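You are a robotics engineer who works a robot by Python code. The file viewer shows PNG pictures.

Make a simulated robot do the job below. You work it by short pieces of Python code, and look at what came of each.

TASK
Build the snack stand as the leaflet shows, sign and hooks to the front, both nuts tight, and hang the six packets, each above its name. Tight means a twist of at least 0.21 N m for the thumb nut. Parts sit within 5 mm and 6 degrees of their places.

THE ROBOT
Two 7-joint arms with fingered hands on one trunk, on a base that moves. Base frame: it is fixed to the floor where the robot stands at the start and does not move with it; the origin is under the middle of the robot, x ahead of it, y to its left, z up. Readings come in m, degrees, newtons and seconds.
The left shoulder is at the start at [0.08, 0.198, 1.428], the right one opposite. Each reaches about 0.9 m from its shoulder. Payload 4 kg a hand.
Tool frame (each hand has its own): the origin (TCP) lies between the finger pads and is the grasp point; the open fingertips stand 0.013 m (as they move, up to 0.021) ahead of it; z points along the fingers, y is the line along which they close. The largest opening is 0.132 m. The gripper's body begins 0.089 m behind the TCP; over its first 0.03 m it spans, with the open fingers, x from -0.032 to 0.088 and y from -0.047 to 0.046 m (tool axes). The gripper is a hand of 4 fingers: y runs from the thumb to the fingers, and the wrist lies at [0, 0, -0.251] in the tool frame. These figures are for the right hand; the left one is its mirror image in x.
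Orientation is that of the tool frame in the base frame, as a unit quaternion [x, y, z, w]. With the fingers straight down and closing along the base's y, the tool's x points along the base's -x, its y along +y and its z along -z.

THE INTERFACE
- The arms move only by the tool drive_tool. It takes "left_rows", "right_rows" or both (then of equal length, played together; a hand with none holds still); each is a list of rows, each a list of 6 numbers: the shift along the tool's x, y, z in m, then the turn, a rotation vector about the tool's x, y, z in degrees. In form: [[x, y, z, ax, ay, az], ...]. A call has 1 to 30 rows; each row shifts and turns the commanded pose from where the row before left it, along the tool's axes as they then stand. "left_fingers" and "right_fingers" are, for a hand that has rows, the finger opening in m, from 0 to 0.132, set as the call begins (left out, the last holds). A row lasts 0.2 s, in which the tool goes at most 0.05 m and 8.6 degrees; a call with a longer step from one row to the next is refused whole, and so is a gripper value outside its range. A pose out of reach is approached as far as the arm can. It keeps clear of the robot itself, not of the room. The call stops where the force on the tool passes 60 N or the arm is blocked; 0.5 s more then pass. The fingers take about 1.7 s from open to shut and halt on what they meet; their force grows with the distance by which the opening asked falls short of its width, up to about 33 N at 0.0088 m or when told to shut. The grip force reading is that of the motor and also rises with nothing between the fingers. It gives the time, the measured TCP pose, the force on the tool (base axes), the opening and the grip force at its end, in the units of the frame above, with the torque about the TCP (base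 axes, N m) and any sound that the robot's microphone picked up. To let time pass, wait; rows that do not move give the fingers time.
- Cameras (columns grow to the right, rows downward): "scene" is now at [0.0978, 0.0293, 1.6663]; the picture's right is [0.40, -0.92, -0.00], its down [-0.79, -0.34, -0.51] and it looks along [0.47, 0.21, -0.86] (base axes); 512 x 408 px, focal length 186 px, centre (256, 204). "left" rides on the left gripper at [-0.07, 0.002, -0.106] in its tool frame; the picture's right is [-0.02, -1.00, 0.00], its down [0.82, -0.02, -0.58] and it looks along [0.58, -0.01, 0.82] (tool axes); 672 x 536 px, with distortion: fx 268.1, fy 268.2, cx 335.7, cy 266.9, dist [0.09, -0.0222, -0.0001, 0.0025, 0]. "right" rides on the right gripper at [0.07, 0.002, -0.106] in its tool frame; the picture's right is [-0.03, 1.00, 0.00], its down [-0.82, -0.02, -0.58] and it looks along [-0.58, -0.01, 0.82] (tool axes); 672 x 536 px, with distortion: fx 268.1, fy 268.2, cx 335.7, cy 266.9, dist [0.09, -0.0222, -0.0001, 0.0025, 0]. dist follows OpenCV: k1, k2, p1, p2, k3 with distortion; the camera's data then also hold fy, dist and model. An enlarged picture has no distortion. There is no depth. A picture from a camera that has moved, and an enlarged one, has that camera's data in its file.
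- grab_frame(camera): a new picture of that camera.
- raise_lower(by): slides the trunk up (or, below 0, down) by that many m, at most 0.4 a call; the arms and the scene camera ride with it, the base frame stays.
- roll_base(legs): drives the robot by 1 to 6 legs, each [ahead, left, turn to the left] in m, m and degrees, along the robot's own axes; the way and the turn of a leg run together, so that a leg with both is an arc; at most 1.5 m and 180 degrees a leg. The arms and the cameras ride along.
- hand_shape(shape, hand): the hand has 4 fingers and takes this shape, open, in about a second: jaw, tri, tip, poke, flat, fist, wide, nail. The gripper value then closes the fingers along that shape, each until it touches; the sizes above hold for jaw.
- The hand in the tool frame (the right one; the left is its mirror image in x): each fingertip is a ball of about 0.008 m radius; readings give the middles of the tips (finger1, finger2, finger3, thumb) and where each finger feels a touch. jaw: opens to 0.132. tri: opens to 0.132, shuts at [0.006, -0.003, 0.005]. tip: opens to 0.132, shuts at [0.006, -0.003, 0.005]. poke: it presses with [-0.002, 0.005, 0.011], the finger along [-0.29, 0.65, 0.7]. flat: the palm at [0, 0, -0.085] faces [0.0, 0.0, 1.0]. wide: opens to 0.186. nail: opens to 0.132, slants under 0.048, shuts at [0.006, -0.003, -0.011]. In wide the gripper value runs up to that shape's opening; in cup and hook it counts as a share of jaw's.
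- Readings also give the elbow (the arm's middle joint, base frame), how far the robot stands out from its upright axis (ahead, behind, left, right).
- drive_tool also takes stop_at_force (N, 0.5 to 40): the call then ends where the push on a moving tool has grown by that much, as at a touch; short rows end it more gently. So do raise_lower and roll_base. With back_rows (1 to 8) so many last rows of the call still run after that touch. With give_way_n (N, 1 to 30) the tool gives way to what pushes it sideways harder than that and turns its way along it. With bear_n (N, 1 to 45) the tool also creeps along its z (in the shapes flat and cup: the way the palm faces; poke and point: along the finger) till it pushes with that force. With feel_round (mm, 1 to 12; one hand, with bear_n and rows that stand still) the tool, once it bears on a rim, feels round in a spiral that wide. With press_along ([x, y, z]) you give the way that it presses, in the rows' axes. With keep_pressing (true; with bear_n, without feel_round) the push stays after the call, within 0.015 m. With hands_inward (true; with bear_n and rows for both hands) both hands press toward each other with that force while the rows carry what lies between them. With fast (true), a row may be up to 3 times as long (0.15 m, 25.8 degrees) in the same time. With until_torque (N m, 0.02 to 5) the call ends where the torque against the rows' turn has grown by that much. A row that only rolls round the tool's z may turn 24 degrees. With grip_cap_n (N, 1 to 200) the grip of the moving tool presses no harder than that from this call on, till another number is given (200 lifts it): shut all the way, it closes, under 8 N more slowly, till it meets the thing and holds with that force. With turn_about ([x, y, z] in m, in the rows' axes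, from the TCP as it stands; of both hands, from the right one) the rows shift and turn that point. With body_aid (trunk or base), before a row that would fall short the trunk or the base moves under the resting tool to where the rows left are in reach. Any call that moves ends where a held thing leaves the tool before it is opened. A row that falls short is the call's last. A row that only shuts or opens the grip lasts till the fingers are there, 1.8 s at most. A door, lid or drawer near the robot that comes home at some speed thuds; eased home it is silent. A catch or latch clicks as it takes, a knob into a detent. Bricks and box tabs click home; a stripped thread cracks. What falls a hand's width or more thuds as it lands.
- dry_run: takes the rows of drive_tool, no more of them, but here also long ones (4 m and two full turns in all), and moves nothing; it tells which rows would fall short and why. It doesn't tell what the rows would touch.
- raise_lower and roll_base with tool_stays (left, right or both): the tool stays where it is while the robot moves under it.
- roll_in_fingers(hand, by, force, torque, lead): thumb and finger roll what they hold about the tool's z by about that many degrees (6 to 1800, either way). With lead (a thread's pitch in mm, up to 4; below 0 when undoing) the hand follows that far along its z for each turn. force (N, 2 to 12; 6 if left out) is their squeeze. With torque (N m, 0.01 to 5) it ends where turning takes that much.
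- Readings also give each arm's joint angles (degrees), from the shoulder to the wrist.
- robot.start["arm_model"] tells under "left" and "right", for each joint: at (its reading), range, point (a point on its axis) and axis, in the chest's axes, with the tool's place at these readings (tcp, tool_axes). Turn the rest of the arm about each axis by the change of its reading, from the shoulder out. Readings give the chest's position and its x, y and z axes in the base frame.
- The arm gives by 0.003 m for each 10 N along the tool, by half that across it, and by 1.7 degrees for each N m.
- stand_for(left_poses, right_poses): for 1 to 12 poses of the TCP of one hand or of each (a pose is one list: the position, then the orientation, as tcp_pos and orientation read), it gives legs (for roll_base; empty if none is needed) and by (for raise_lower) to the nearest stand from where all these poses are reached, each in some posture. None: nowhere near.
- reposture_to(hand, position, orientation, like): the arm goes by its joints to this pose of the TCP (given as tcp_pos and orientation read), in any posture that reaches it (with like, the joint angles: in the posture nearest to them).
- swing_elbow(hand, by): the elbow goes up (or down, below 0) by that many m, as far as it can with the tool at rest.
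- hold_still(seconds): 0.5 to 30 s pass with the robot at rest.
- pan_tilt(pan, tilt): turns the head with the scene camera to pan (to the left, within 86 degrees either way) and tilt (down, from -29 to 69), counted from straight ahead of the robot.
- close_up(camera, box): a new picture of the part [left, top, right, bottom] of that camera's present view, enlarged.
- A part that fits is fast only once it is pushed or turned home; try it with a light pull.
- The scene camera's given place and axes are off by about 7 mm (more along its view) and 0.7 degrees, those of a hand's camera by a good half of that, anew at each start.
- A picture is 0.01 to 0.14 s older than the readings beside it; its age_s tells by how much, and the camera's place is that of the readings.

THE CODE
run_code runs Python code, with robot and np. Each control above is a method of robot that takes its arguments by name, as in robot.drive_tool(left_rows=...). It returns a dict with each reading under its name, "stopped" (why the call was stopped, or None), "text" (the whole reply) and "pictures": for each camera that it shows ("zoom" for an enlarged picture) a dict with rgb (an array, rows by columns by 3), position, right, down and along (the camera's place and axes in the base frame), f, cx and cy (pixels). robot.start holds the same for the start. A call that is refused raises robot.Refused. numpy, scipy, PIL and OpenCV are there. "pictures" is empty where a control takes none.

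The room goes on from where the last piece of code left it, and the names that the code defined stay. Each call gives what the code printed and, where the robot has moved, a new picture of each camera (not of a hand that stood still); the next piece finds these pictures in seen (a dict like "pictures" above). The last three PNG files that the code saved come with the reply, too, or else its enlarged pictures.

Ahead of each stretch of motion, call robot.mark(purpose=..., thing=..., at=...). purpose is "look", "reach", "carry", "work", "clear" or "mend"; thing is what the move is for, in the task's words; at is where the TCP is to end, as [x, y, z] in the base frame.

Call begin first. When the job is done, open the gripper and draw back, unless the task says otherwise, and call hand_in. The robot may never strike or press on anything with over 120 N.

Request:
begin()

```text
The code runs in /workdir/runs/start0.
clock: 0.0
left_tcp_pos: [0.3783, 0.2611, 0.9998]
left_orientation: [0.0, 1.0, -0.001, 0.0]
left_ft_force: [0.6, -0.5, 0.1]
left_ft_torque: [-0.03, 0.03, 0.0]
left_grip_width: 0.1317
left_gripper_force: 0.1
left_shape: jaw
left_fingertips: [[-0.0185, 0.0736, 0.0052], [0.0186, 0.0742, 0.0052], [0.0174, -0.0737, 0.005], [-0.0184, -0.0741, 0.0058]]
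left_joint angles: [12.0, -40.7, 71.0, 81.2, 57.9, -145.2, 135.9]
left_elbow: [0.0878, 0.1989, 1.173]
right_tcp_pos: [0.3773, -0.0922, 1.0061]
right_orientation: [0.001, 1.0, 0.0, 0.0]
right_ft_force: [0.0, 0.3, 0.0]
right_ft_torque: [-0.01, -0.04, 0.02]
right_grip_width: 0.132
right_gripper_force: 0.0
right_shape: jaw
right_fingertips: [[0.0184, 0.0741, 0.0052], [-0.0184, 0.0735, 0.0048], [-0.0181, -0.0738, 0.0051], [0.018, -0.0738, 0.0055]]
right_joint angles: [-19.4, -34.5, 65.3, 83.9, 115.7, 152.9, 45.1]
right_elbow: [0.1007, -0.1903, 1.1634]
trunk travel left (down, up): [-0.837, 0.003]
robot x, y, heading: [0.0016, 0.0027, -0.1]
stands out: [0.473, 0.275, 0.344, 0.299]
chest position: [0.0008, 0.0013, 1.4281]
chest axes: [[1.0, 0.0, -0.0011], [0.0, 1.0, -0.0003], [0.0011, 0.0003, 1.0]]
head pan, tilt: [23.6, 59.0]
at 0 s; pictures: scene, right, left
```

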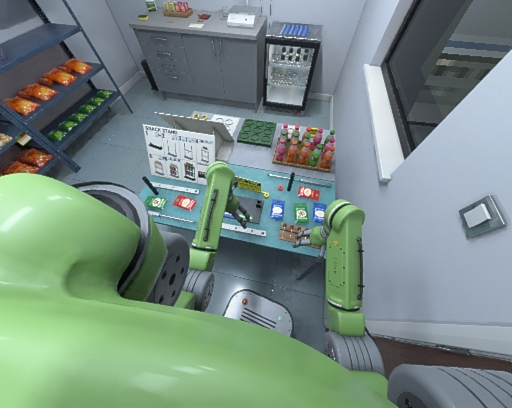

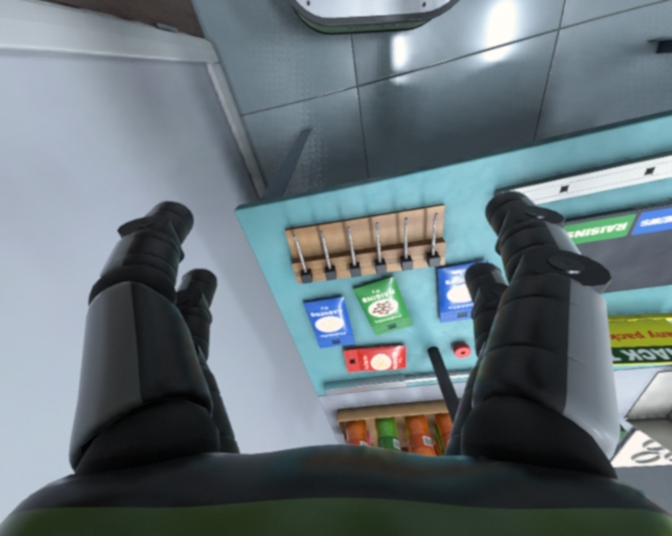

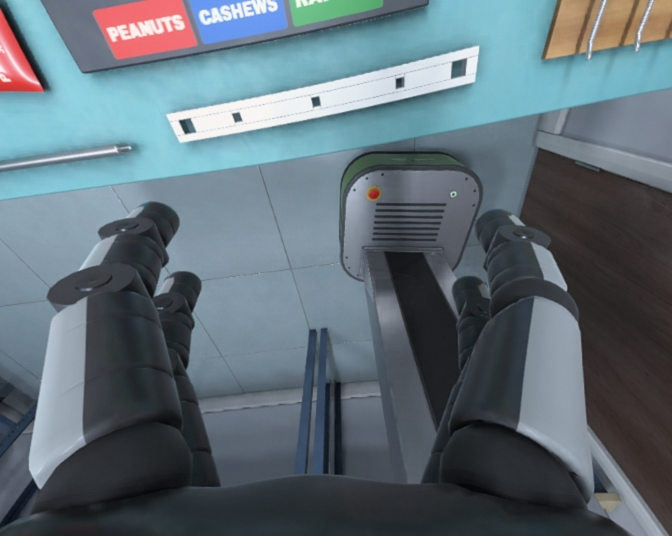

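```python
from PIL import Image
import json
print(robot.start.keys())
print(robot.start['arm_model'])
def save(p,name): Image.fromarray(p['rgb']).save(name)
r=robot.close_up(camera='scene',box=[135,115,225,190]); p=r['pictures']['zoom']; print(r['text']); print({k:v for k,v in p.items() if k!='rgb'}, p['rgb'].shape); save(p,'a.png')
r=robot.close_up(camera='scene',box=[130,160,240,245]); save(r['pictures']['zoom'],'b.png')
r=robot.close_up(camera='scene',box=[225,160,345,260]); save(r['pictures']['zoom'],'c.png')
```

```text
dict_keys(['stopped', 'text', 'clock', 'left_tcp_pos', 'left_orientation', 'left_ft_force', 'left_ft_torque', 'left_grip_width', 'left_gripper_force', 'left_shape', 'left_fingertips', 'left_joint angles', 'left_elbow', 'right_tcp_pos', 'right_orientation', 'right_ft_force', 'right_ft_torque', 'right_grip_width', 'right_gripper_force', 'right_shape', 'right_fingertips', 'right_joint angles', 'right_elbow', 'trunk travel left (down, up)', 'robot x, y, heading', 'stands out', 'chest position', 'chest axes', 'head pan, tilt', 'pictures', 'arm_model'])
{'left': {'at': [11.96, -40.7, 71.02, 81.2, 57.9, -145.23, 135.94], 'range': [[-107.0, 107.0], [-66.0, 124.0], [-26.0, 95.0], [2.0, 147.0], [-164.0, 164.0], [-164.0, 164.0], [-172.0, 172.0]], 'point': [[0.0784, 0.1971, 0.1003], [0.0785, 0.1971, 0.0003], [-0.0285, 0.1745, -0.1272], [0.085, 0.1985, -0.2538], [0.1867, 0.2201, -0.2514], [0.3755, 0.2601, -0.1751], [0.3756, 0.2602, -0.2451]], 'axis': [[-0.0011, -0.0003, 1.0], [0.2072, -0.9783, 0.0], [0.2072, -0.9783, 0.0], [0.2072, -0.9783, 0.0], [-0.9097, -0.1927, -0.3678], [-0.6236, -0.6025, 0.4982], [-0.0019, -0.0014, 1.0]], 'slides': [False, False, False, False, False, False, False], 'tcp': [0.376, 0.2604, -0.4264], 'tool_axes': [[-1.0, 0.0005, -0.0019], [0.0005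, 1.0, 0.0014], [0.0019, 0.0014, -1.0]]}, 'right': {'at': [-19.37, -34.54, 65.34, 83.93, 115.73, 152.94, 45.1], 'range': [[-107.0, 107.0], [-66.0, 124.0], [-26.0, 95.0], [2.0, 147.0], [-164.0, 164.0], [-164.0, 164.0], [-172.0, 172.0]], 'point': [[0.0784, -0.198, 0.1002], [0.0785, -0.1979, 0.0002], [-0.0112, -0.2295, -0.1383], [0.0992, -0.1907, -0.264], [0.1971, -0.1562, -0.2557], [0.3748, -0.0938, -0.1687], [0.3749, -0.0937, -0.2387]], 'axis': [[0.0011, 0.0003, -1.0], [0.3317, -0.9434, 0.0001], [0.3317, -0.9434, 0.0001], [0.3317, -0.9434, 0.0001], [0.8564, 0.3012, 0.4193], [0.6123, 0.6137, -0.4985], [0.0017, 0.001, -1.0]], 'slides': [False, False, False, False, False, False, False], 'tcp': [0.3752, -0.0935, -0.4201], 'tool_axes': [[-1.0, 0.0003, -0.0017], [0.0004, 1.0, 0.001], [0.0017, 0.001, -1.0]]}}
5.44 times; it has an f, cx and cy of its own
{'position': array([0.0978, 0.0293, 1.6663]), 'right': array([ 4.000e-01, -9.165e-01, -2.000e-04]), 'down': array([-0.7861, -0.343 , -0.5142]), 'along': array([ 0.4712,  0.2058, -0.8576]), 'f': 1010.4, 'cx': 669.4, 'cy': 484.2, 'age_s': 0.031} (408, 512, 3)
at 0 s; pictures: a.png, b.png, c.png
```

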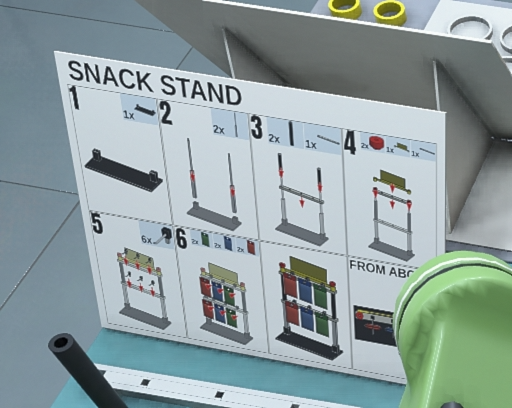

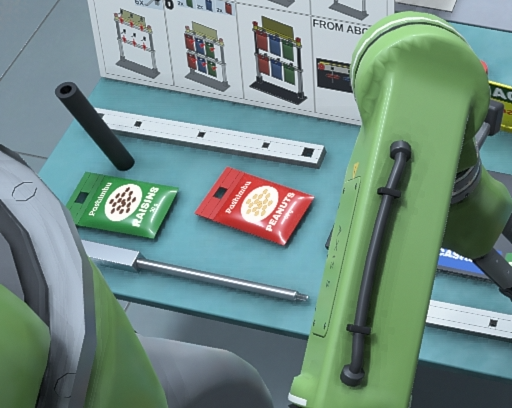

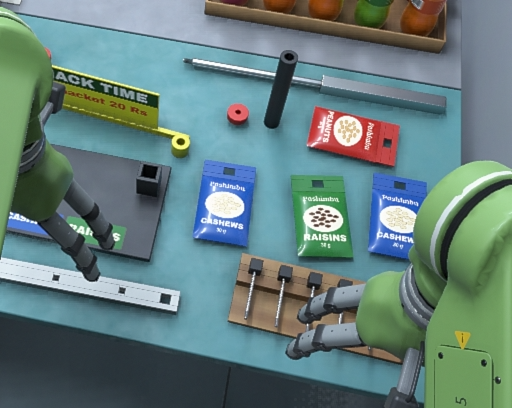

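```python
def zoom(cam,box,name=None,scale=1):
    r=robot.close_up(camera=cam,box=[int(b) for b in box]); p=r['pictures']['zoom']
    if name:
        im=Image.fromarray(p['rgb'])
        if scale!=1: im=im.resize((int(im.width*scale),int(im.height*scale)),Image.LANCZOS)
        im.save(name)
    return p
zoom('scene',[143,127,183,159],'a.png',2)
zoom('scene',[178,131,218,163],'b.png',2)
zoom('scene',[148,151,198,191],'c.png',2)
```

```text
at 0 s; pictures: a.png, b.png, c.png
```

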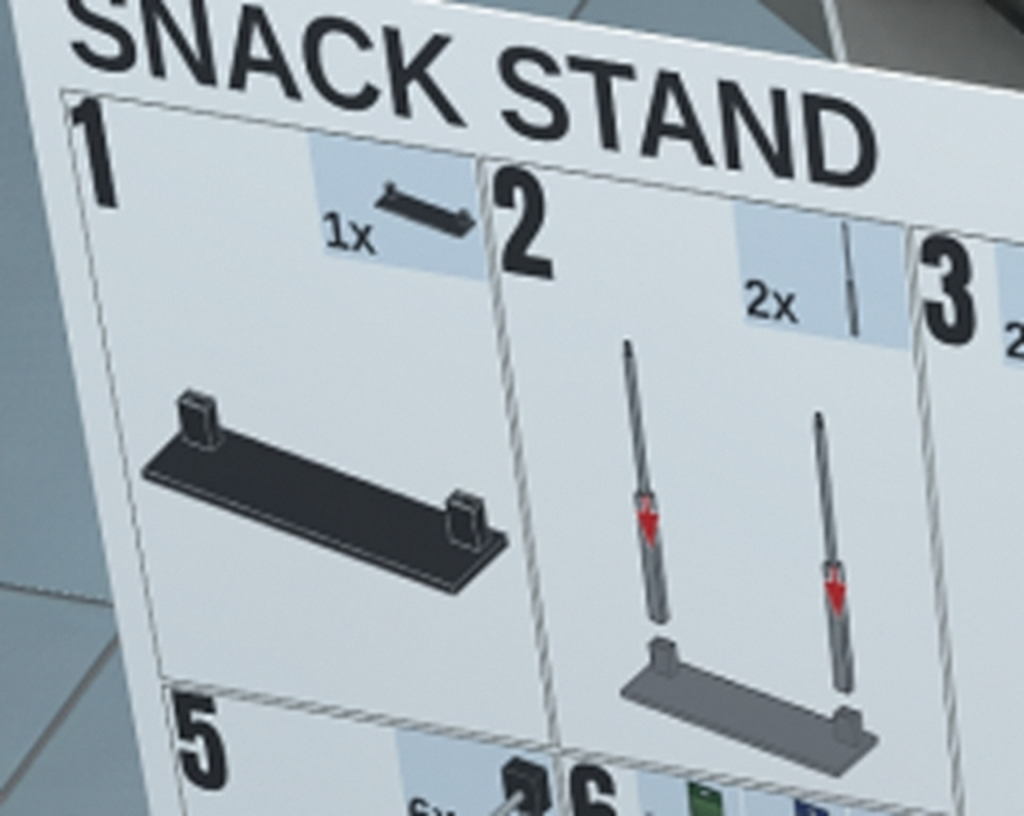

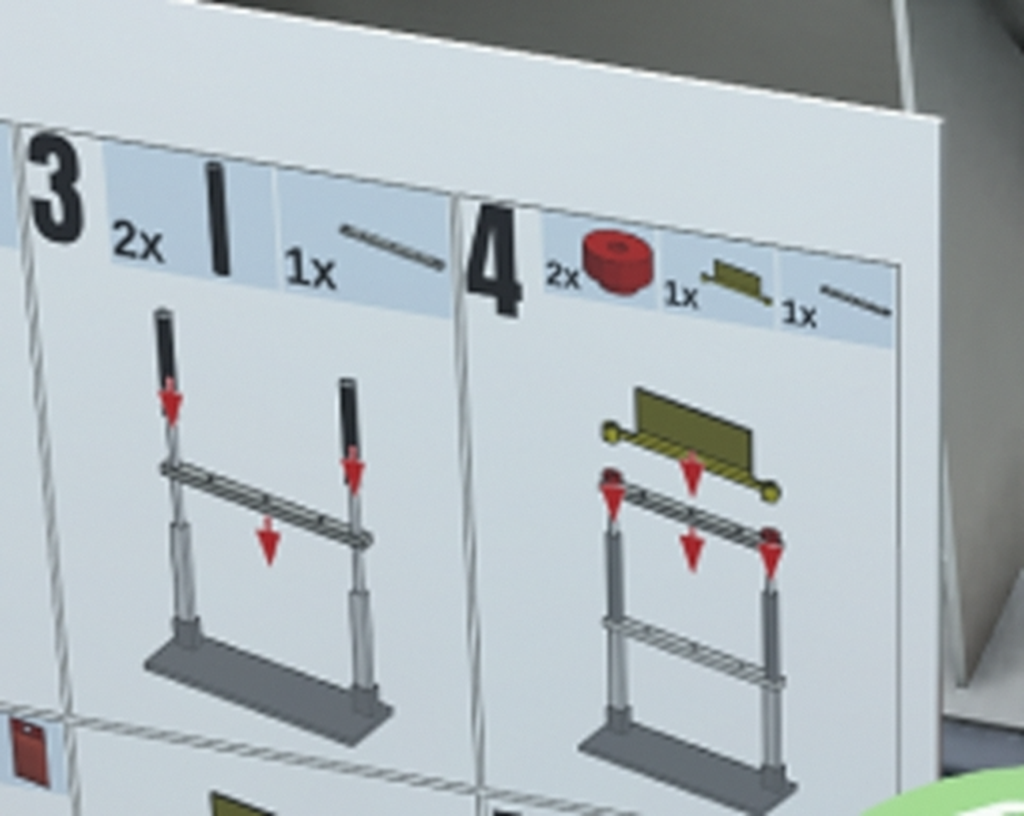

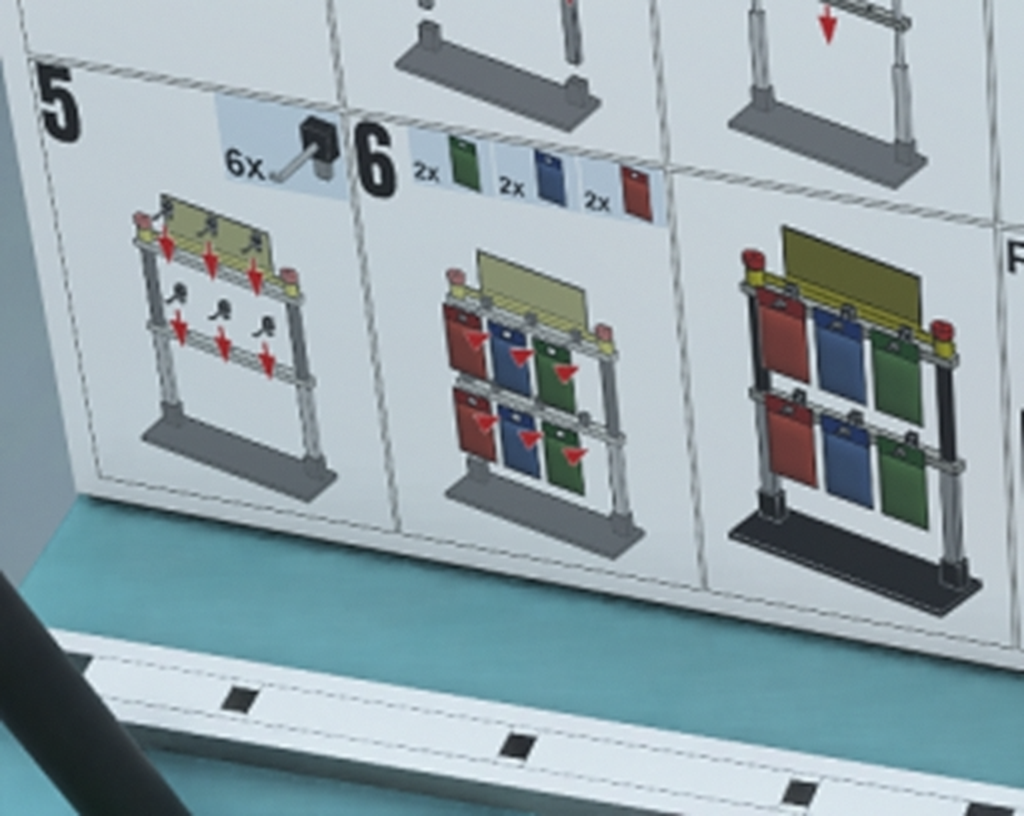

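```python
import cv2
from scipy.spatial.transform import Rotation as Rot
S0=robot.start['pictures']
for k,v in S0.items(): print(k,{a:b for a,b in v.items() if a!='rgb'})
def ray(p,u,v):
    if 'dist' in p and p.get('dist') is not None and np.any(p['dist']):
        K=np.array([[p['f'],0,p['cx']],[0,p.get('fy',p['f']),p['cy']],[0,0,1.]])
        x,y=cv2.undistortPointsIter(np.array([[[u,v]]],float),K,np.array(p['dist'],float),None,None,(3,50,1e-9))[0,0]
    else:
        x=(u-p['cx'])/p['f']; y=(v-p['cy'])/p['f']
    d=np.array(p['along'])+x*np.array(p['right'])+y*np.array(p['down'])
    return np.array(p['position'],float),d/np.linalg.norm(d)
def onz(p,u,v,z):
    o,d=ray(p,u,v); return o+d*(z-o[2])/d[2]
def tri(*obs):
    A=np.zeros((3,3));b=np.zeros(3);rs=[ray(*o) for o in obs]
    for o,d in rs:
        M=np.eye(3)-np.outer(d,d);A+=M;b+=M@o
    X=np.linalg.solve(A,b)
    return X,[round(float(np.linalg.norm(np.cross(X-o,d))),4) for o,d in rs]
def proj(p,X):
    X=np.atleast_2d(X)-np.array(p['position']); c=np.c_[X@p['right'],X@p['down'],X@p['along']]
    if 'dist' in p and p.get('dist') is not None and np.any(p['dist']):
        K=np.array([[p['f'],0,p['cx']],[0,p.get('fy',p['f']),p['cy']],[0,0,1.]])
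        return cv2.projectPoints(c,np.zeros(3),np.zeros(3),K,np.array(p['dist'],float))[0][:,0]
    return np.c_[p['cx']+p['f']*c[:,0]/c[:,2],p['cy']+p['f']*c[:,1]/c[:,2]]
np.set_printoptions(precision=4,suppress=True,linewidth=160)
ZR1=zoom('right',[270,190,470,350],'a.png',1.5); print({a:b for a,b in ZR1.items() if a!='rgb'},ZR1['rgb'].shape)
ZR2=zoom('right',[300,300,500,460],'b.png',1.5)
ZL1=zoom('left',[150,0,500,200],'c.png',1.5)
```

```text
scene {'position': array([0.0978, 0.0293, 1.6663]), 'right': array([ 4.000e-01, -9.165e-01, -2.000e-04]), 'down': array([-0.7861, -0.343 , -0.5142]), 'along': array([ 0.4712,  0.2058, -0.8576]), 'f': 185.7, 'cx': 256.0, 'cy': 204.0, 'age_s': 0.031}
right {'position': array([ 0.3068, -0.0909,  1.1134]), 'right': array([2.500e-02, 9.997e-01, 7.000e-04]), 'down': array([ 0.8162, -0.0208,  0.5773]), 'along': array([ 0.5772, -0.0138, -0.8165]), 'f': 268.1, 'cx': 335.7, 'cy': 266.9, 'fy': 268.2, 'dist': array([ 0.09  , -0.0222, -0.0001,  0.0025,  0.    ]), 'model': 'radial', 'age_s': 0.023}
left {'position': array([0.449 , 0.263 , 1.1066]), 'right': array([ 0.0247, -0.9997, -0.0014]), 'down': array([-0.8162, -0.021 ,  0.5774]), 'along': array([-0.5772, -0.0131, -0.8165]), 'f': 268.1, 'cx': 335.7, 'cy': 266.9, 'fy': 268.2, 'dist': array([ 0.09  , -0.0222, -0.0001,  0.0025,  0.    ]), 'model': 'radial', 'age_s': 0.051}
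{'position': array([ 0.3068, -0.0909,  1.1134]), 'right': array([0.025 , 0.9997, 0.0007]), 'down': array([ 0.8162, -0.0208,  0.5773]), 'along': array([ 0.5772, -0.0138, -0.8165]), 'f': 910.2, 'cx': 224.3, 'cy': 258.5, 'age_s': 0.023} (538, 672, 3)
at 0 s; pictures: a.png, b.png, c.png
```

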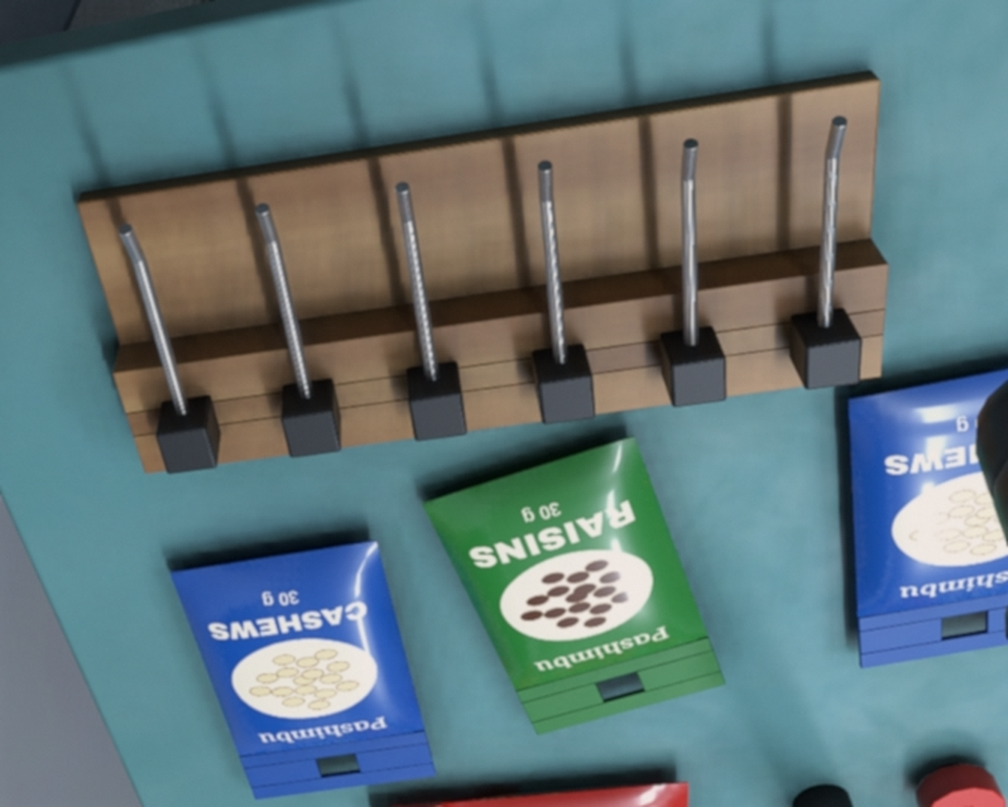

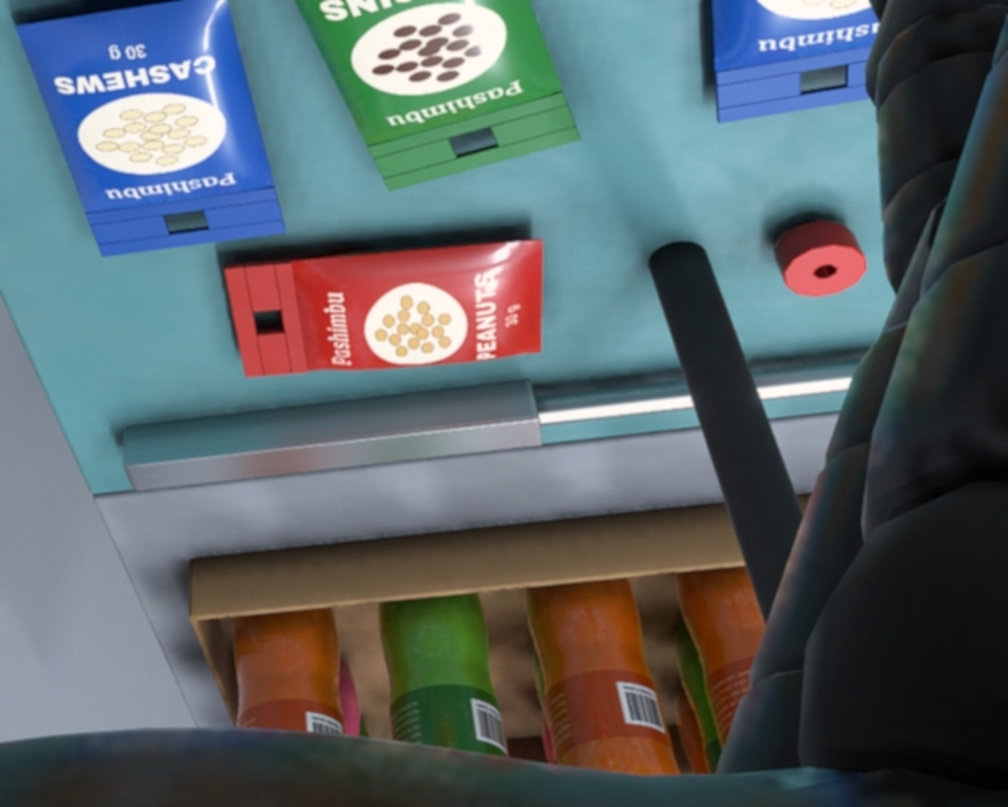

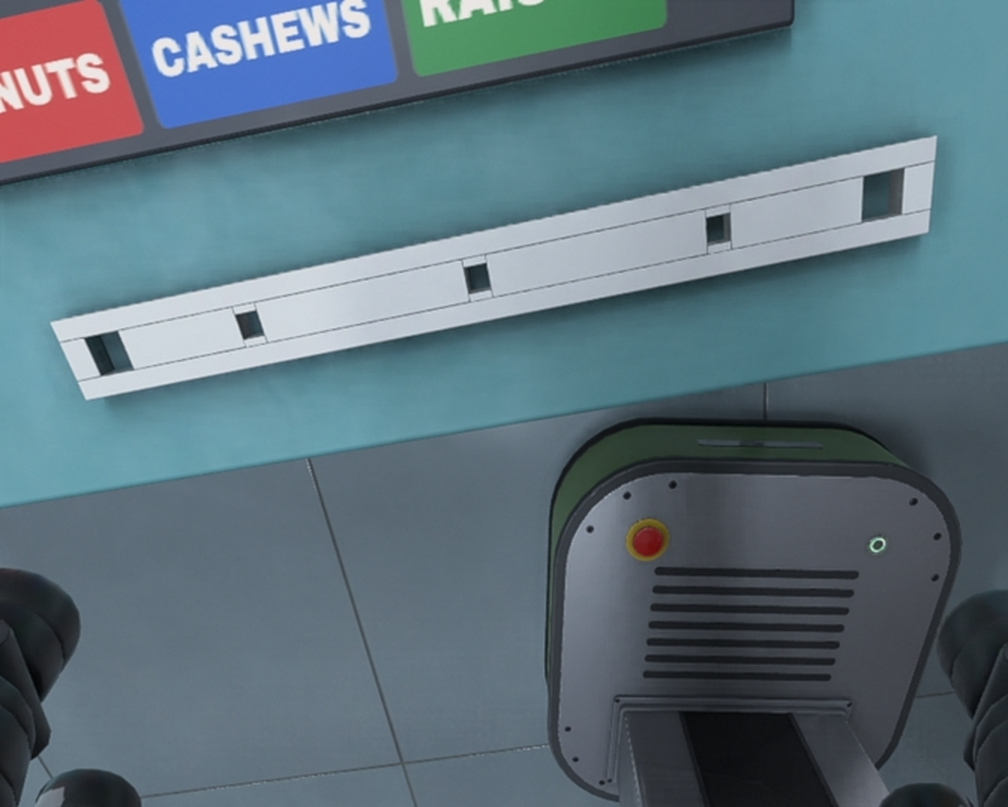

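```python
ZSc=zoom('scene',[225,160,345,260])
print(ZSc['rgb'].shape)
print('rack corner',tri((ZR1,878/1.5,79/1.5),(S0['left'],543,57),(ZSc,228,321)))
print('rack corner RL',tri((ZR1,878/1.5,79/1.5),(S0['left'],543,57)))
print('rail hole mid R',tri((ZL1,718/1.5,228/1.5),(S0['right'],565,188),(ZSc,121.5,290.5)))
print('rail hole mid',tri((ZL1,477/1.5,277/1.5),(S0['right'],650,171),(ZSc,56,278)))
print('nut',tri((ZR2,825/1.5,271/1.5),(ZSc,238,112)))
print('green hole',tri((ZR1,620/1.5,686/1.5),(ZSc,318,184)))
print('blue hole',tri((ZR1,963/1.5,623/1.5),(ZSc,229,171)))
print('red hole',tri((ZR2,268/1.5,321/1.5),(ZSc,387,143)))
a=zoom('right',[470,130,672,290],'a.png',1.5)
a=zoom('left',[0,0,260,200],'b.png',1.5)
a=zoom('right',[540,270,672,400],'c.png',1.5)
```

```text
(408, 512, 3)
rack corner (array([0.4585, 0.0585, 0.7505]), [0.0027, 0.0013, 0.0038])
rack corner RL (array([0.4599, 0.0574, 0.7514]), [0.0008, 0.0008])
rail hole mid R (array([0.4388, 0.1983, 0.7594]), [0.0015, 0.0022, 0.0033])
rail hole mid (array([0.4216, 0.2849, 0.7588]), [0.0007, 0.0031, 0.0036])
nut (array([0.7636, 0.1536, 0.7637]), [0.0058, 0.0058])
green hole (array([0.6947, 0.0102, 0.7574]), [0.005, 0.005])
blue hole (array([0.6693, 0.1333, 0.752 ]), [0.0047, 0.0047])
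red hole (array([ 0.7974, -0.0628,  0.7603]), [0.0062, 0.0062])
at 0 s; pictures: a.png, b.png, c.png
```

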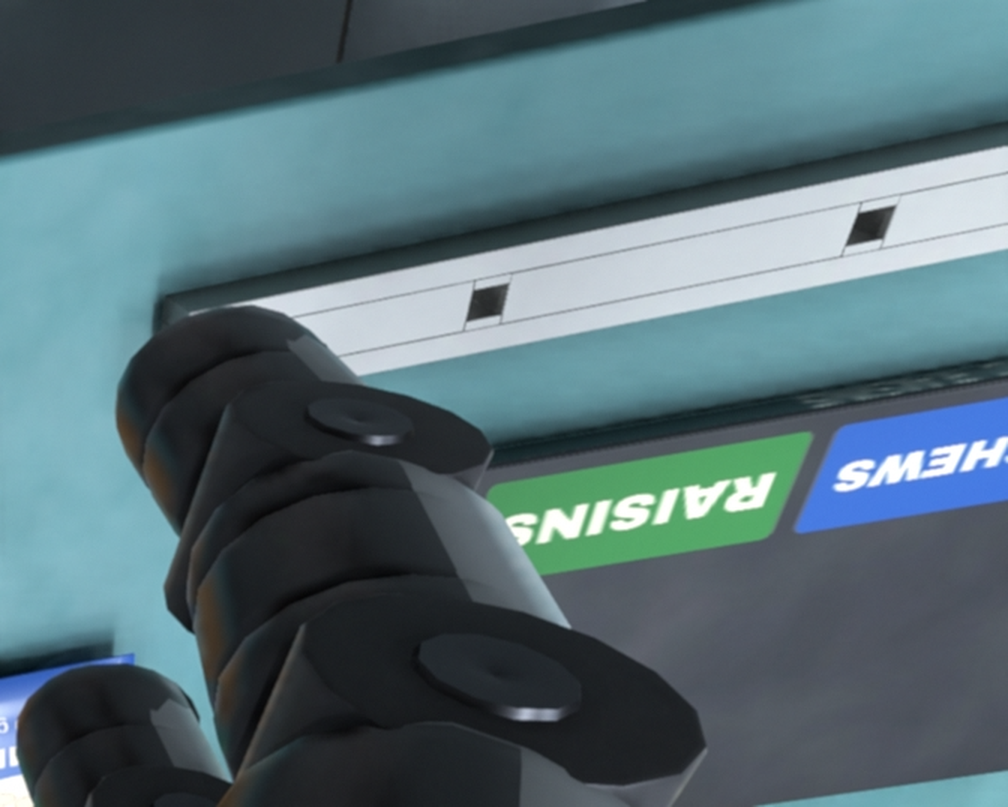

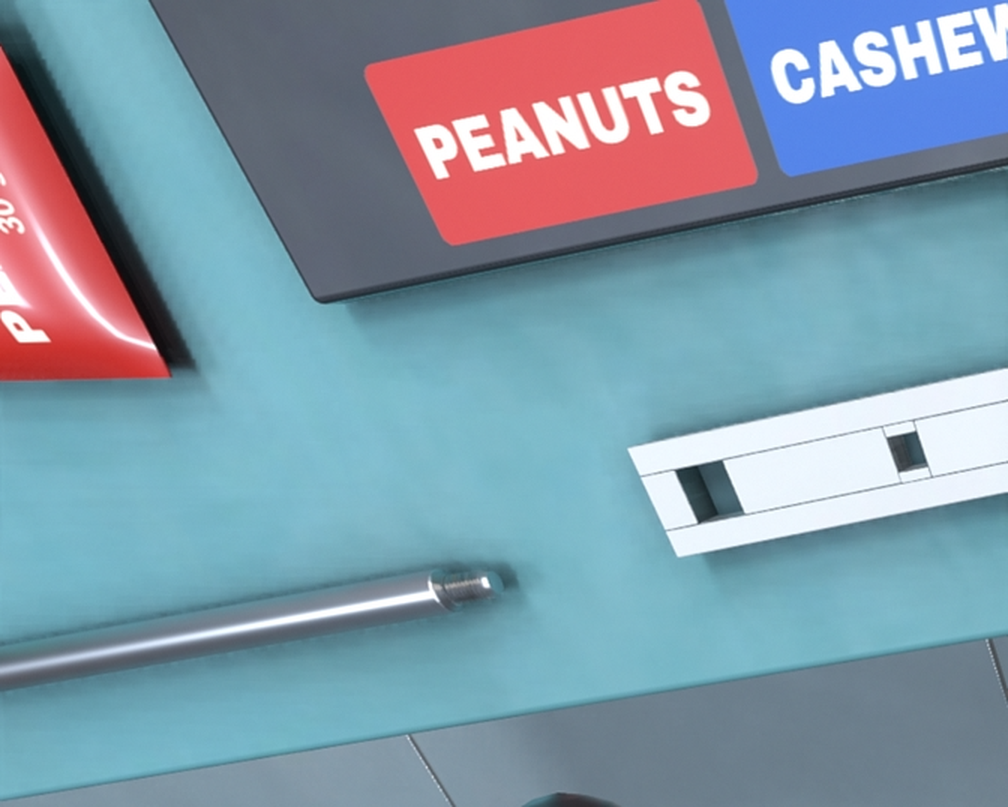

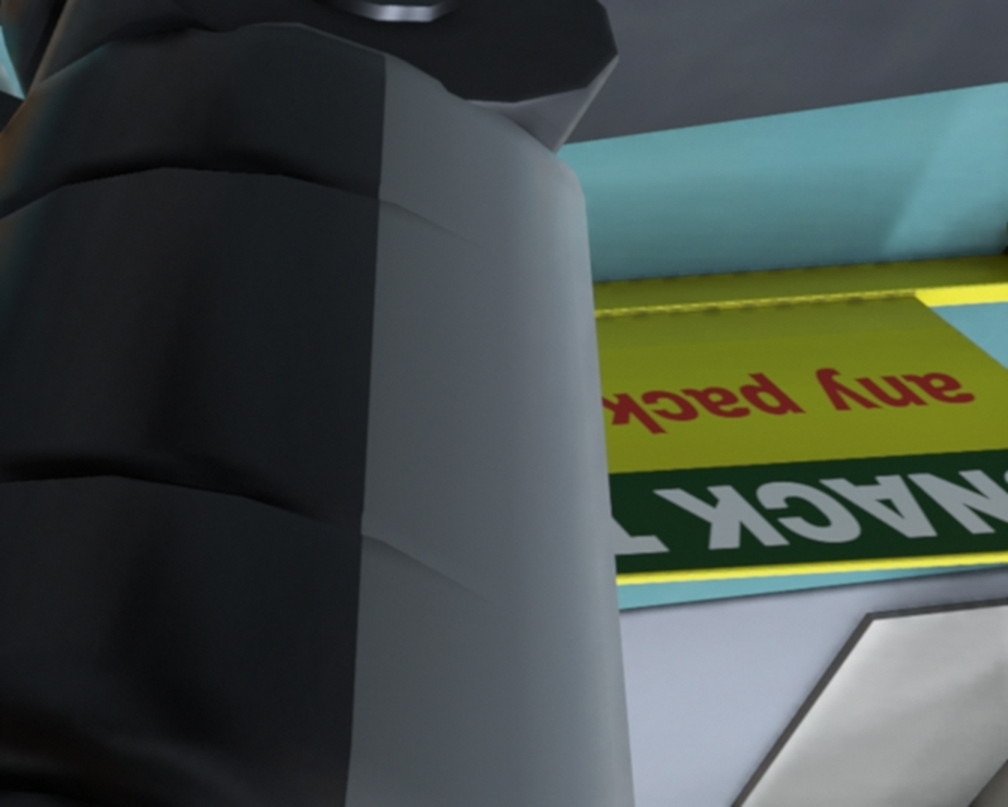

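```python
from PIL import ImageDraw
def ortho(pics,z,xr,yr,res=0.001,grid=0.05,name=None):
    # picture: up = +x, left = +y
    xs=np.arange(xr[1],xr[0],-res); ys=np.arange(yr[1],yr[0],-res)
    X,Y=np.meshgrid(xs,ys,indexing='ij'); P=np.c_[X.ravel(),Y.ravel(),np.full(X.size,z)]
    out=np.zeros(X.shape+(3,),np.uint8)
    for p in pics:
        uv=proj(p,P).astype(np.float32); dep=(P-p['position'])@p['along']
        h,w=p['rgb'].shape[:2]
        m=((uv[:,0]>=0)&(uv[:,0]<w-1)&(uv[:,1]>=0)&(uv[:,1]<h-1)&(dep>0)).reshape(X.shape)
        im=cv2.remap(p['rgb'],uv[:,0].reshape(X.shape),uv[:,1].reshape(X.shape),cv2.INTER_CUBIC)
        out[m]=im[m]
    im=Image.fromarray(out); d=ImageDraw.Draw(im,'RGBA')
    if grid:
        for x in np.arange(np.ceil(xr[0]/grid)*grid,xr[1],grid):
            v=(xr[1]-x)/res; d.line([(0,v),(im.width,v)],fill=(255,255,0,70)); d.text((2,v),'%.3f'%x,fill=(255,255,0,255))
        for y in np.arange(np.ceil(yr[0]/grid)*grid,yr[1],grid):
            u=(yr[1]-y)/res; d.line([(u,0),(u,im.height)],fill=(255,255,0,70)); d.text((u+2,2),'%.3f'%y,fill=(255,255,0,255))
    if name: im.save(name)
    return im
tiles=[zoom('scene',[u,v,u+85,v+68]) for u in (120,195,270) for v in (140,200)]
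ortho(tiles,0.75,(0.2,0.95),(-0.25,1.05),0.001,name='a.png')
ortho([S0['right'],ZR1,ZR2],0.75,(0.35,0.95),(-0.2,0.5),0.0007,name='b.png')
ortho([S0['left']],0.75,(0.25,0.6),(0,0.7),0.0007,name='c.png')
```

```text
at 0 s; pictures: a.png, b.png, c.png
```

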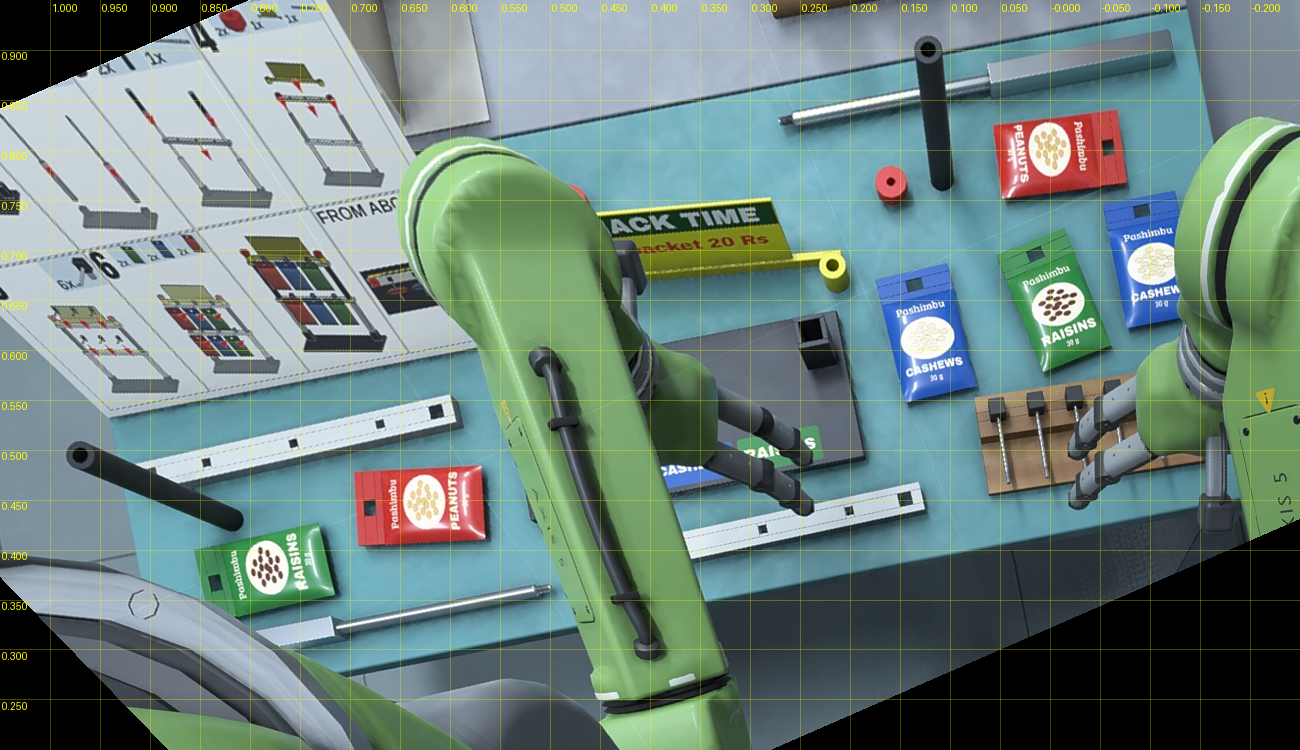

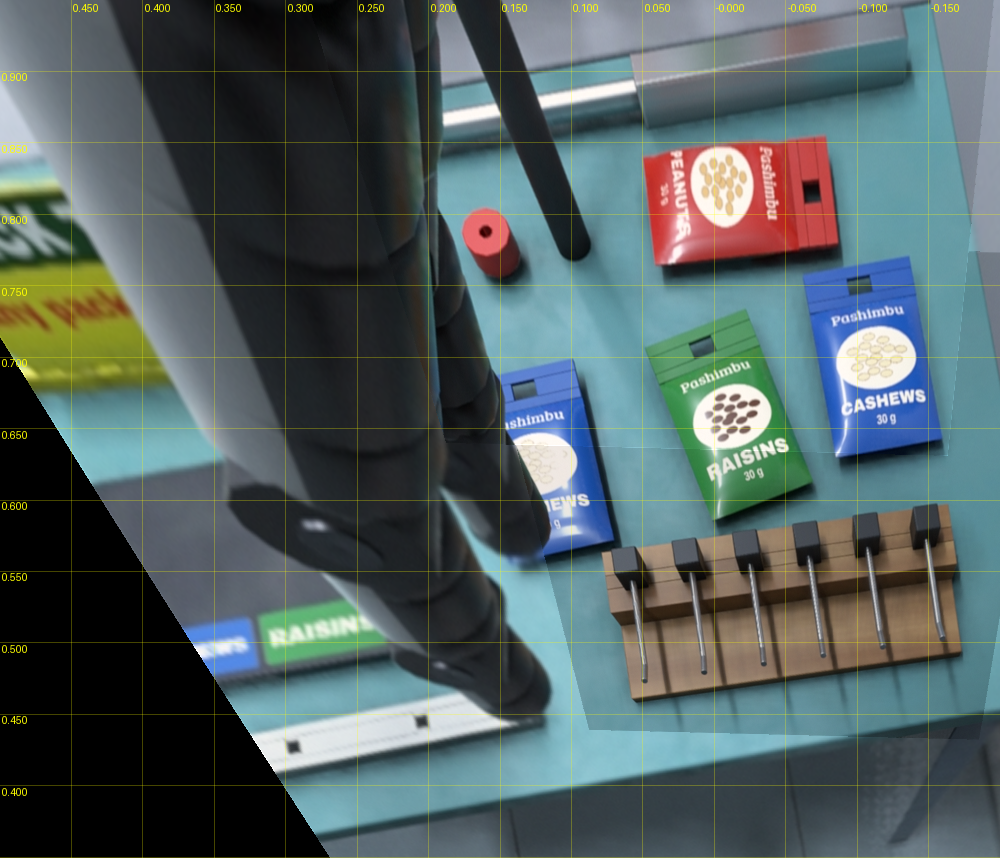

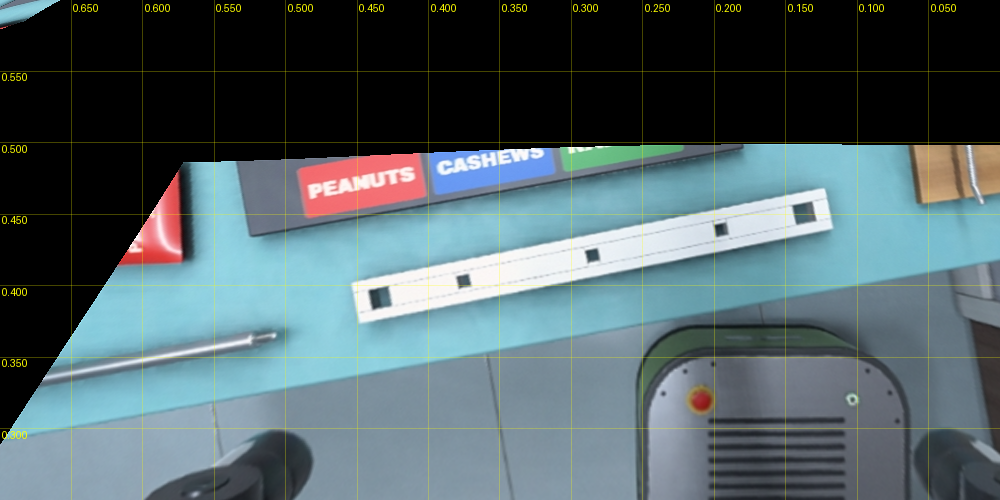

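```python
from scipy.optimize import least_squares
AM=robot.start['arm_model']
def rv(axis,deg): 
    a=np.array(axis,float); return Rot.from_rotvec(a/np.linalg.norm(a)*np.radians(deg)).as_matrix()
def Rz(d): return rv([0,0,1],d)
def _rod(a,t):
    K=np.array([[0,-a[2],a[1]],[a[2],0,-a[0]],[-a[1],a[0],0]]); return np.eye(3)+np.sin(t)*K+(1-np.cos(t))*K@K
MD={}
for h in ('left','right'):
    m=AM[h]; ax=np.array(m['axis']); ax/=np.linalg.norm(ax,axis=1)[:,None]
    MD[h]=dict(at=np.array(m['at']),rng=np.array(m['range']),pt=np.array(m['point']),ax=ax,tcp=np.array(m['tcp']),R=Rot.from_matrix(np.array(m['tool_axes']).T).as_matrix())
def fk(h,q,full=False):
    m=MD[h];R=np.eye(3);t=np.zeros(3);pts=[];axs=[]
    for i in range(7):
        pts.append(R@m['pt'][i]+t); axs.append(R@m['ax'][i])
        Ri=_rod(m['ax'][i],np.radians(q[i]-m['at'][i])); t=t+R@(m['pt'][i]-Ri@m['pt'][i]); R=R@Ri
    if full: return R@m['tcp']+t,R@m['R'],np.array(pts),np.array(axs)
    return R@m['tcp']+t,R@m['R']
def ik(h,p,R,q0,iters=60,mid=0.0):
    m=MD[h];q=np.array(q0,float);lo=m['rng'][:,0]+2;hi=m['rng'][:,1]-2
    for it in range(iters):
        pp,RR,pts,axs=fk(h,q,True)
        e=np.r_[p-pp,0.25*Rot.from_matrix(R@RR.T).as_rotvec()]
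        if np.linalg.norm(e)<2e-4: break
        J=np.r_[np.cross(axs,pp-pts).T,0.25*axs.T]
        n=np.linalg.norm(e); e2=e*min(1,0.08/n)
        act=np.ones(7,bool)
        for k in range(3):
            Ja=J*act; dq=Ja.T@np.linalg.solve(Ja@Ja.T+1e-4*np.eye(6),e2)
            bad=((q+np.degrees(dq)>hi)&(q>=hi-1e-6))|((q+np.degrees(dq)<lo)&(q<=lo+1e-6))
            if not (bad&act).any(): break
            act&=~bad
        q=np.clip(q+np.degrees(dq),lo,hi)
    pp,RR=fk(h,q)
    return q,np.linalg.norm(p-pp),np.degrees(np.linalg.norm(Rot.from_matrix(R@RR.T).as_rotvec()))
def ik_all(h,p,R,n=24,seed=0):
    rs=np.random.RandomState(seed);m=MD[h];out=[]
    for i in range(n):
        q0=m['rng'][:,0]+rs.rand(7)*(m['rng'][:,1]-m['rng'][:,0]); q0[:4]=[0,0,45,70]+rs.randn(4)*15
        q,ep,er=ik(h,p,R,q0,100)
        if ep<1e-3 and er<0.3 and not any(np.abs(q[4:]-o[4:]).max()<40 for o in out): out.append(q)
    return out
print(fk('left',MD['left']['at']))
for uv in [(215,65),(240,115),(260,195),(205,45),(100,50),(0,45)]: print(uv,onz(S0['right'],*uv,0.0))
for uv in [(537,145),(590,165),(672,195),(520,210),(600,440)]: print('L',uv,onz(S0['left'],*uv,0.0))
for uv in [(333,120),(328,200),(325,320),(400,335),(500,360)]: print('S',uv,onz(S0['scene'],*uv,0.0))
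zoom('scene',[200,220,400,380],'a.png',2)
zoom('scene',[180,100,350,200],'b.png',2)
```

```text
(array([ 0.376 ,  0.2604, -0.4264]), array([[-1.    ,  0.0005,  0.0019],
       [ 0.0005,  1.    ,  0.0014],
       [-0.0019,  0.0014, -1.    ]]))
(215, 65) [ 0.2899 -0.4792  0.    ]
(240, 115) [ 0.4254 -0.4338  0.    ]
(260, 195) [ 0.7132 -0.4213  0.    ]
(205, 45) [ 0.2426 -0.4951  0.    ]
(100, 50) [ 0.2551 -0.8199  0.    ]
(0, 45) [ 0.2414 -1.1144  0.    ]
L (537, 145) [ 0.233  -0.4779  0.    ]
L (590, 165) [ 0.1623 -0.7011  0.    ]
L (672, 195) [ 0.0483 -1.0708  0.    ]
L (520, 210) [-0.018  -0.5273  0.    ]
L (600, 440) [-1.9921 -1.9273  0.    ]
S (333, 120) [ 2.7439 -0.0215  0.    ]
S (328, 200) [ 1.3638 -0.2505  0.    ]
S (325, 320) [ 0.2798 -0.464   0.    ]
S (400, 335) [ 0.4075 -0.9904  0.    ]
S (500, 360) [ 0.5324 -1.6328 -0.    ]
at 0 s; pictures: a.png, b.png
```

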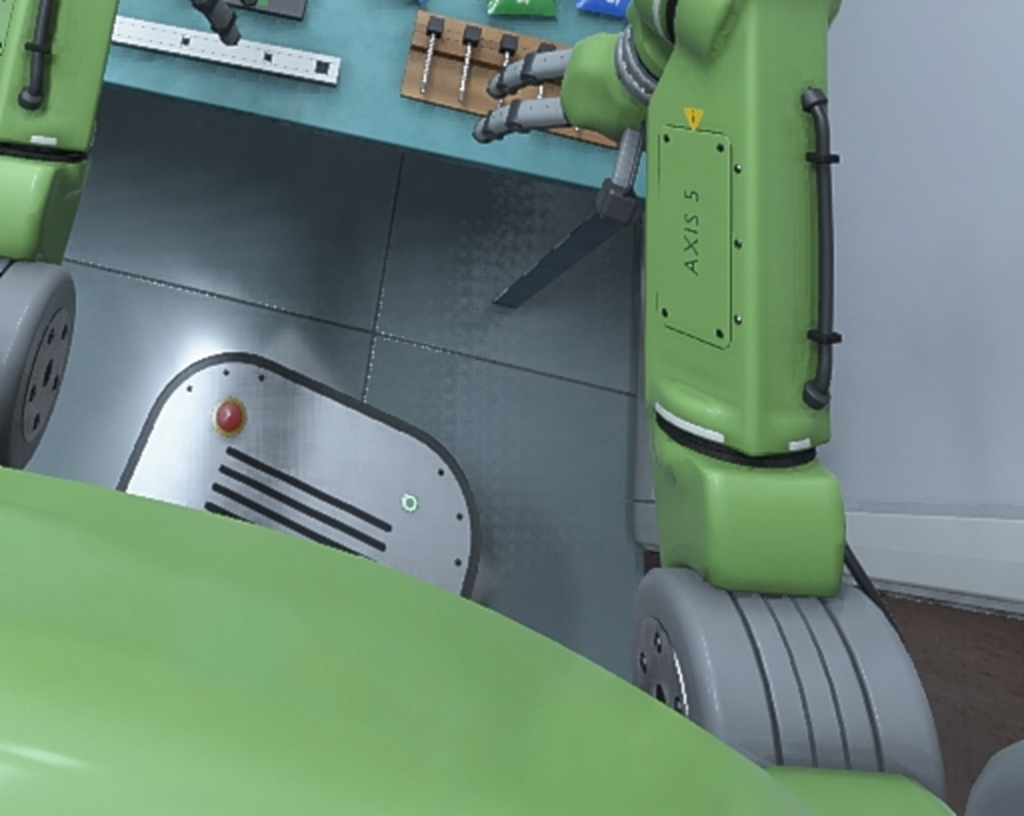

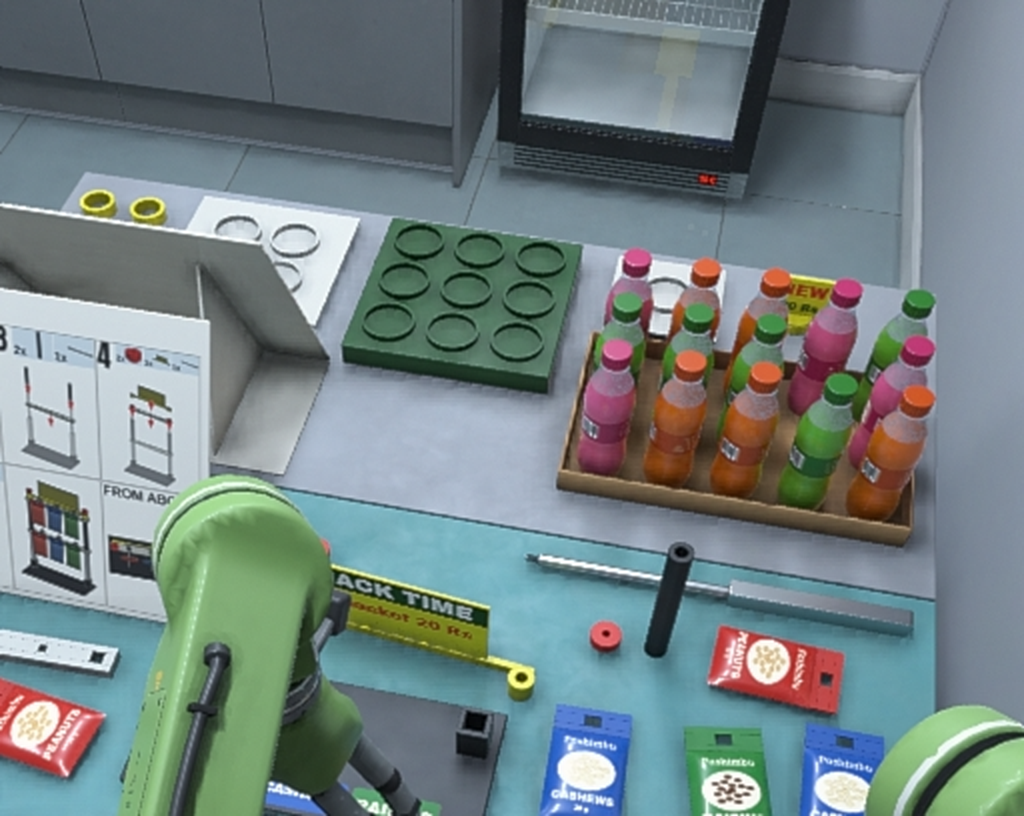

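```python
ZT=0.746
TH=10.5; O=np.array([0.573,0.383,0.]); RT=Rz(TH)
def T(p): return RT.T@(np.array(p)-O)
def B(p): return RT@np.array(p,float)+O
ZB=zoom('scene',[180,100,350,200]); ZA=zoom('scene',[200,220,400,380]); ZSb=zoom('scene',[130,160,240,245])
print(ZB['rgb'].shape,ZA['rgb'].shape)
def above(p,u,v,foot):
    o,d=ray(p,u,v); t=((foot[:2]-o[:2])@d[:2])/(d[:2]@d[:2]); return o+t*d
print('button',tri((ZA,115,207.5),(ZL1,647/1.5,538/1.5)))
for uv in [(240,352),(430,440),(480,530),(130,470),(465,590)]: print('base',onz(ZA,uv[0]/2,uv[1]/2,0.25))
f=onz(ZSc,272.5,122,ZT); print('tubeR foot',T(f),'top',T(above(ZSc,289,58,f)))
f=onz(ZSb,125,163,ZT); print('tubeL foot',T(f),'top',T(above(ZSb,66,91,f)))
print('postR',[T(onz(ZSc,u,v,ZT+0.01)) for u,v in [(184,61),(194,62.5),(323,85),(446,104)]])
print('postL',[T(onz(ZSb,u,v,ZT+0.01)) for u,v in [(308,298),(296,295.5),(138,261)]])
print('railB',[T(onz(ZSb,u,v,ZT+0.012)) for u,v in [(307,152.5),(265,145),(201,134),(138,124)]])
print('railA',[T(onz(ZL1,u/1.5,v/1.5,ZT+0.012)) for u,v in [(108,353),(249,324),(477,277),(718,228),(882,194)]])
print('railA corners',[T(onz(ZL1,u/1.5,v/1.5,ZT+0.012)) for u,v in [(50,323),(87,400),(937,135),(928,232)]])
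print('socketR top',T(onz(ZSc,149,172,ZT+0.045)),'ring',T(onz(ZSc,180.5,142.5,ZT+0.02)))
print('base corners',[T(onz(ZSc,u,v,ZT+0.008)) for u,v in [(171,168),(149,260)]],T(onz(S0['left'],81,72,ZT+0.008)))
print('leaflet foot',[T(onz(ZSb,u,v,ZT)) for u,v in [(102,77),(358,124)]])
print('robot',T([0,0,0]))
zoom('scene',[225,172,275,212],'a.png',2)
zoom('scene',[260,165,340,215],'b.png',2)
```

```text
(408, 512, 3) (408, 512, 3)
button (array([0.141 , 0.1329, 0.2493]), [0.001, 0.001])
base [0.216  0.1522 0.25  ]
base [ 0.22   -0.1208  0.25  ]
base [ 0.1512 -0.211   0.25  ]
base [0.0328 0.2234 0.25  ]
base [ 0.0848 -0.2129  0.25  ]
tubeR foot [ 0.1478 -0.3085  0.746 ] top [ 0.1479 -0.308   0.8915]
tubeL foot [-0.0583  0.4574  0.746 ] top [-0.0585  0.4575  0.8922]
postR [array([ 0.2241, -0.1589,  0.756 ]), array([ 0.2247, -0.1745,  0.756 ]), array([ 0.2258, -0.373 ,  0.756 ]), array([ 0.2315, -0.5552,  0.756 ])]
postL [array([-0.1875,  0.15  ,  0.756 ]), array([-0.1876,  0.1648,  0.756 ]), array([-0.1879,  0.3653,  0.756 ])]
railB [array([0.0028, 0.2296, 0.758 ]), array([0.0016, 0.2867, 0.758 ]), array([-0.0009,  0.3745,  0.758 ]), array([-0.0047,  0.4618,  0.758 ])]
railA [array([-0.1686,  0.0794,  0.758 ]), array([-0.1677,  0.0209,  0.758 ]), array([-0.1663, -0.0691,  0.758 ]), array([-0.1651, -0.1588,  0.758 ]), array([-0.1641, -0.2167,  0.758 ])]
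railA corners [array([-0.1552,  0.0967,  0.758 ]), array([-0.1834,  0.0958,  0.758 ]), array([-0.15  , -0.2339,  0.758 ]), array([-0.1784, -0.2343,  0.758 ])]
socketR top [-0.0055 -0.1545  0.791 ] ring [ 0.0678 -0.1845  0.766 ]
base corners [array([ 0.0302, -0.1789,  0.754 ]), array([-0.1162, -0.1798,  0.754 ])] [-0.1098  0.1626  0.754 ]
leaflet foot [array([0.064 , 0.5581, 0.746 ]), array([0.068 , 0.1882, 0.746 ])]
robot [-0.6332 -0.2722  0.    ]
at 0 s; pictures: a.png, b.png
```

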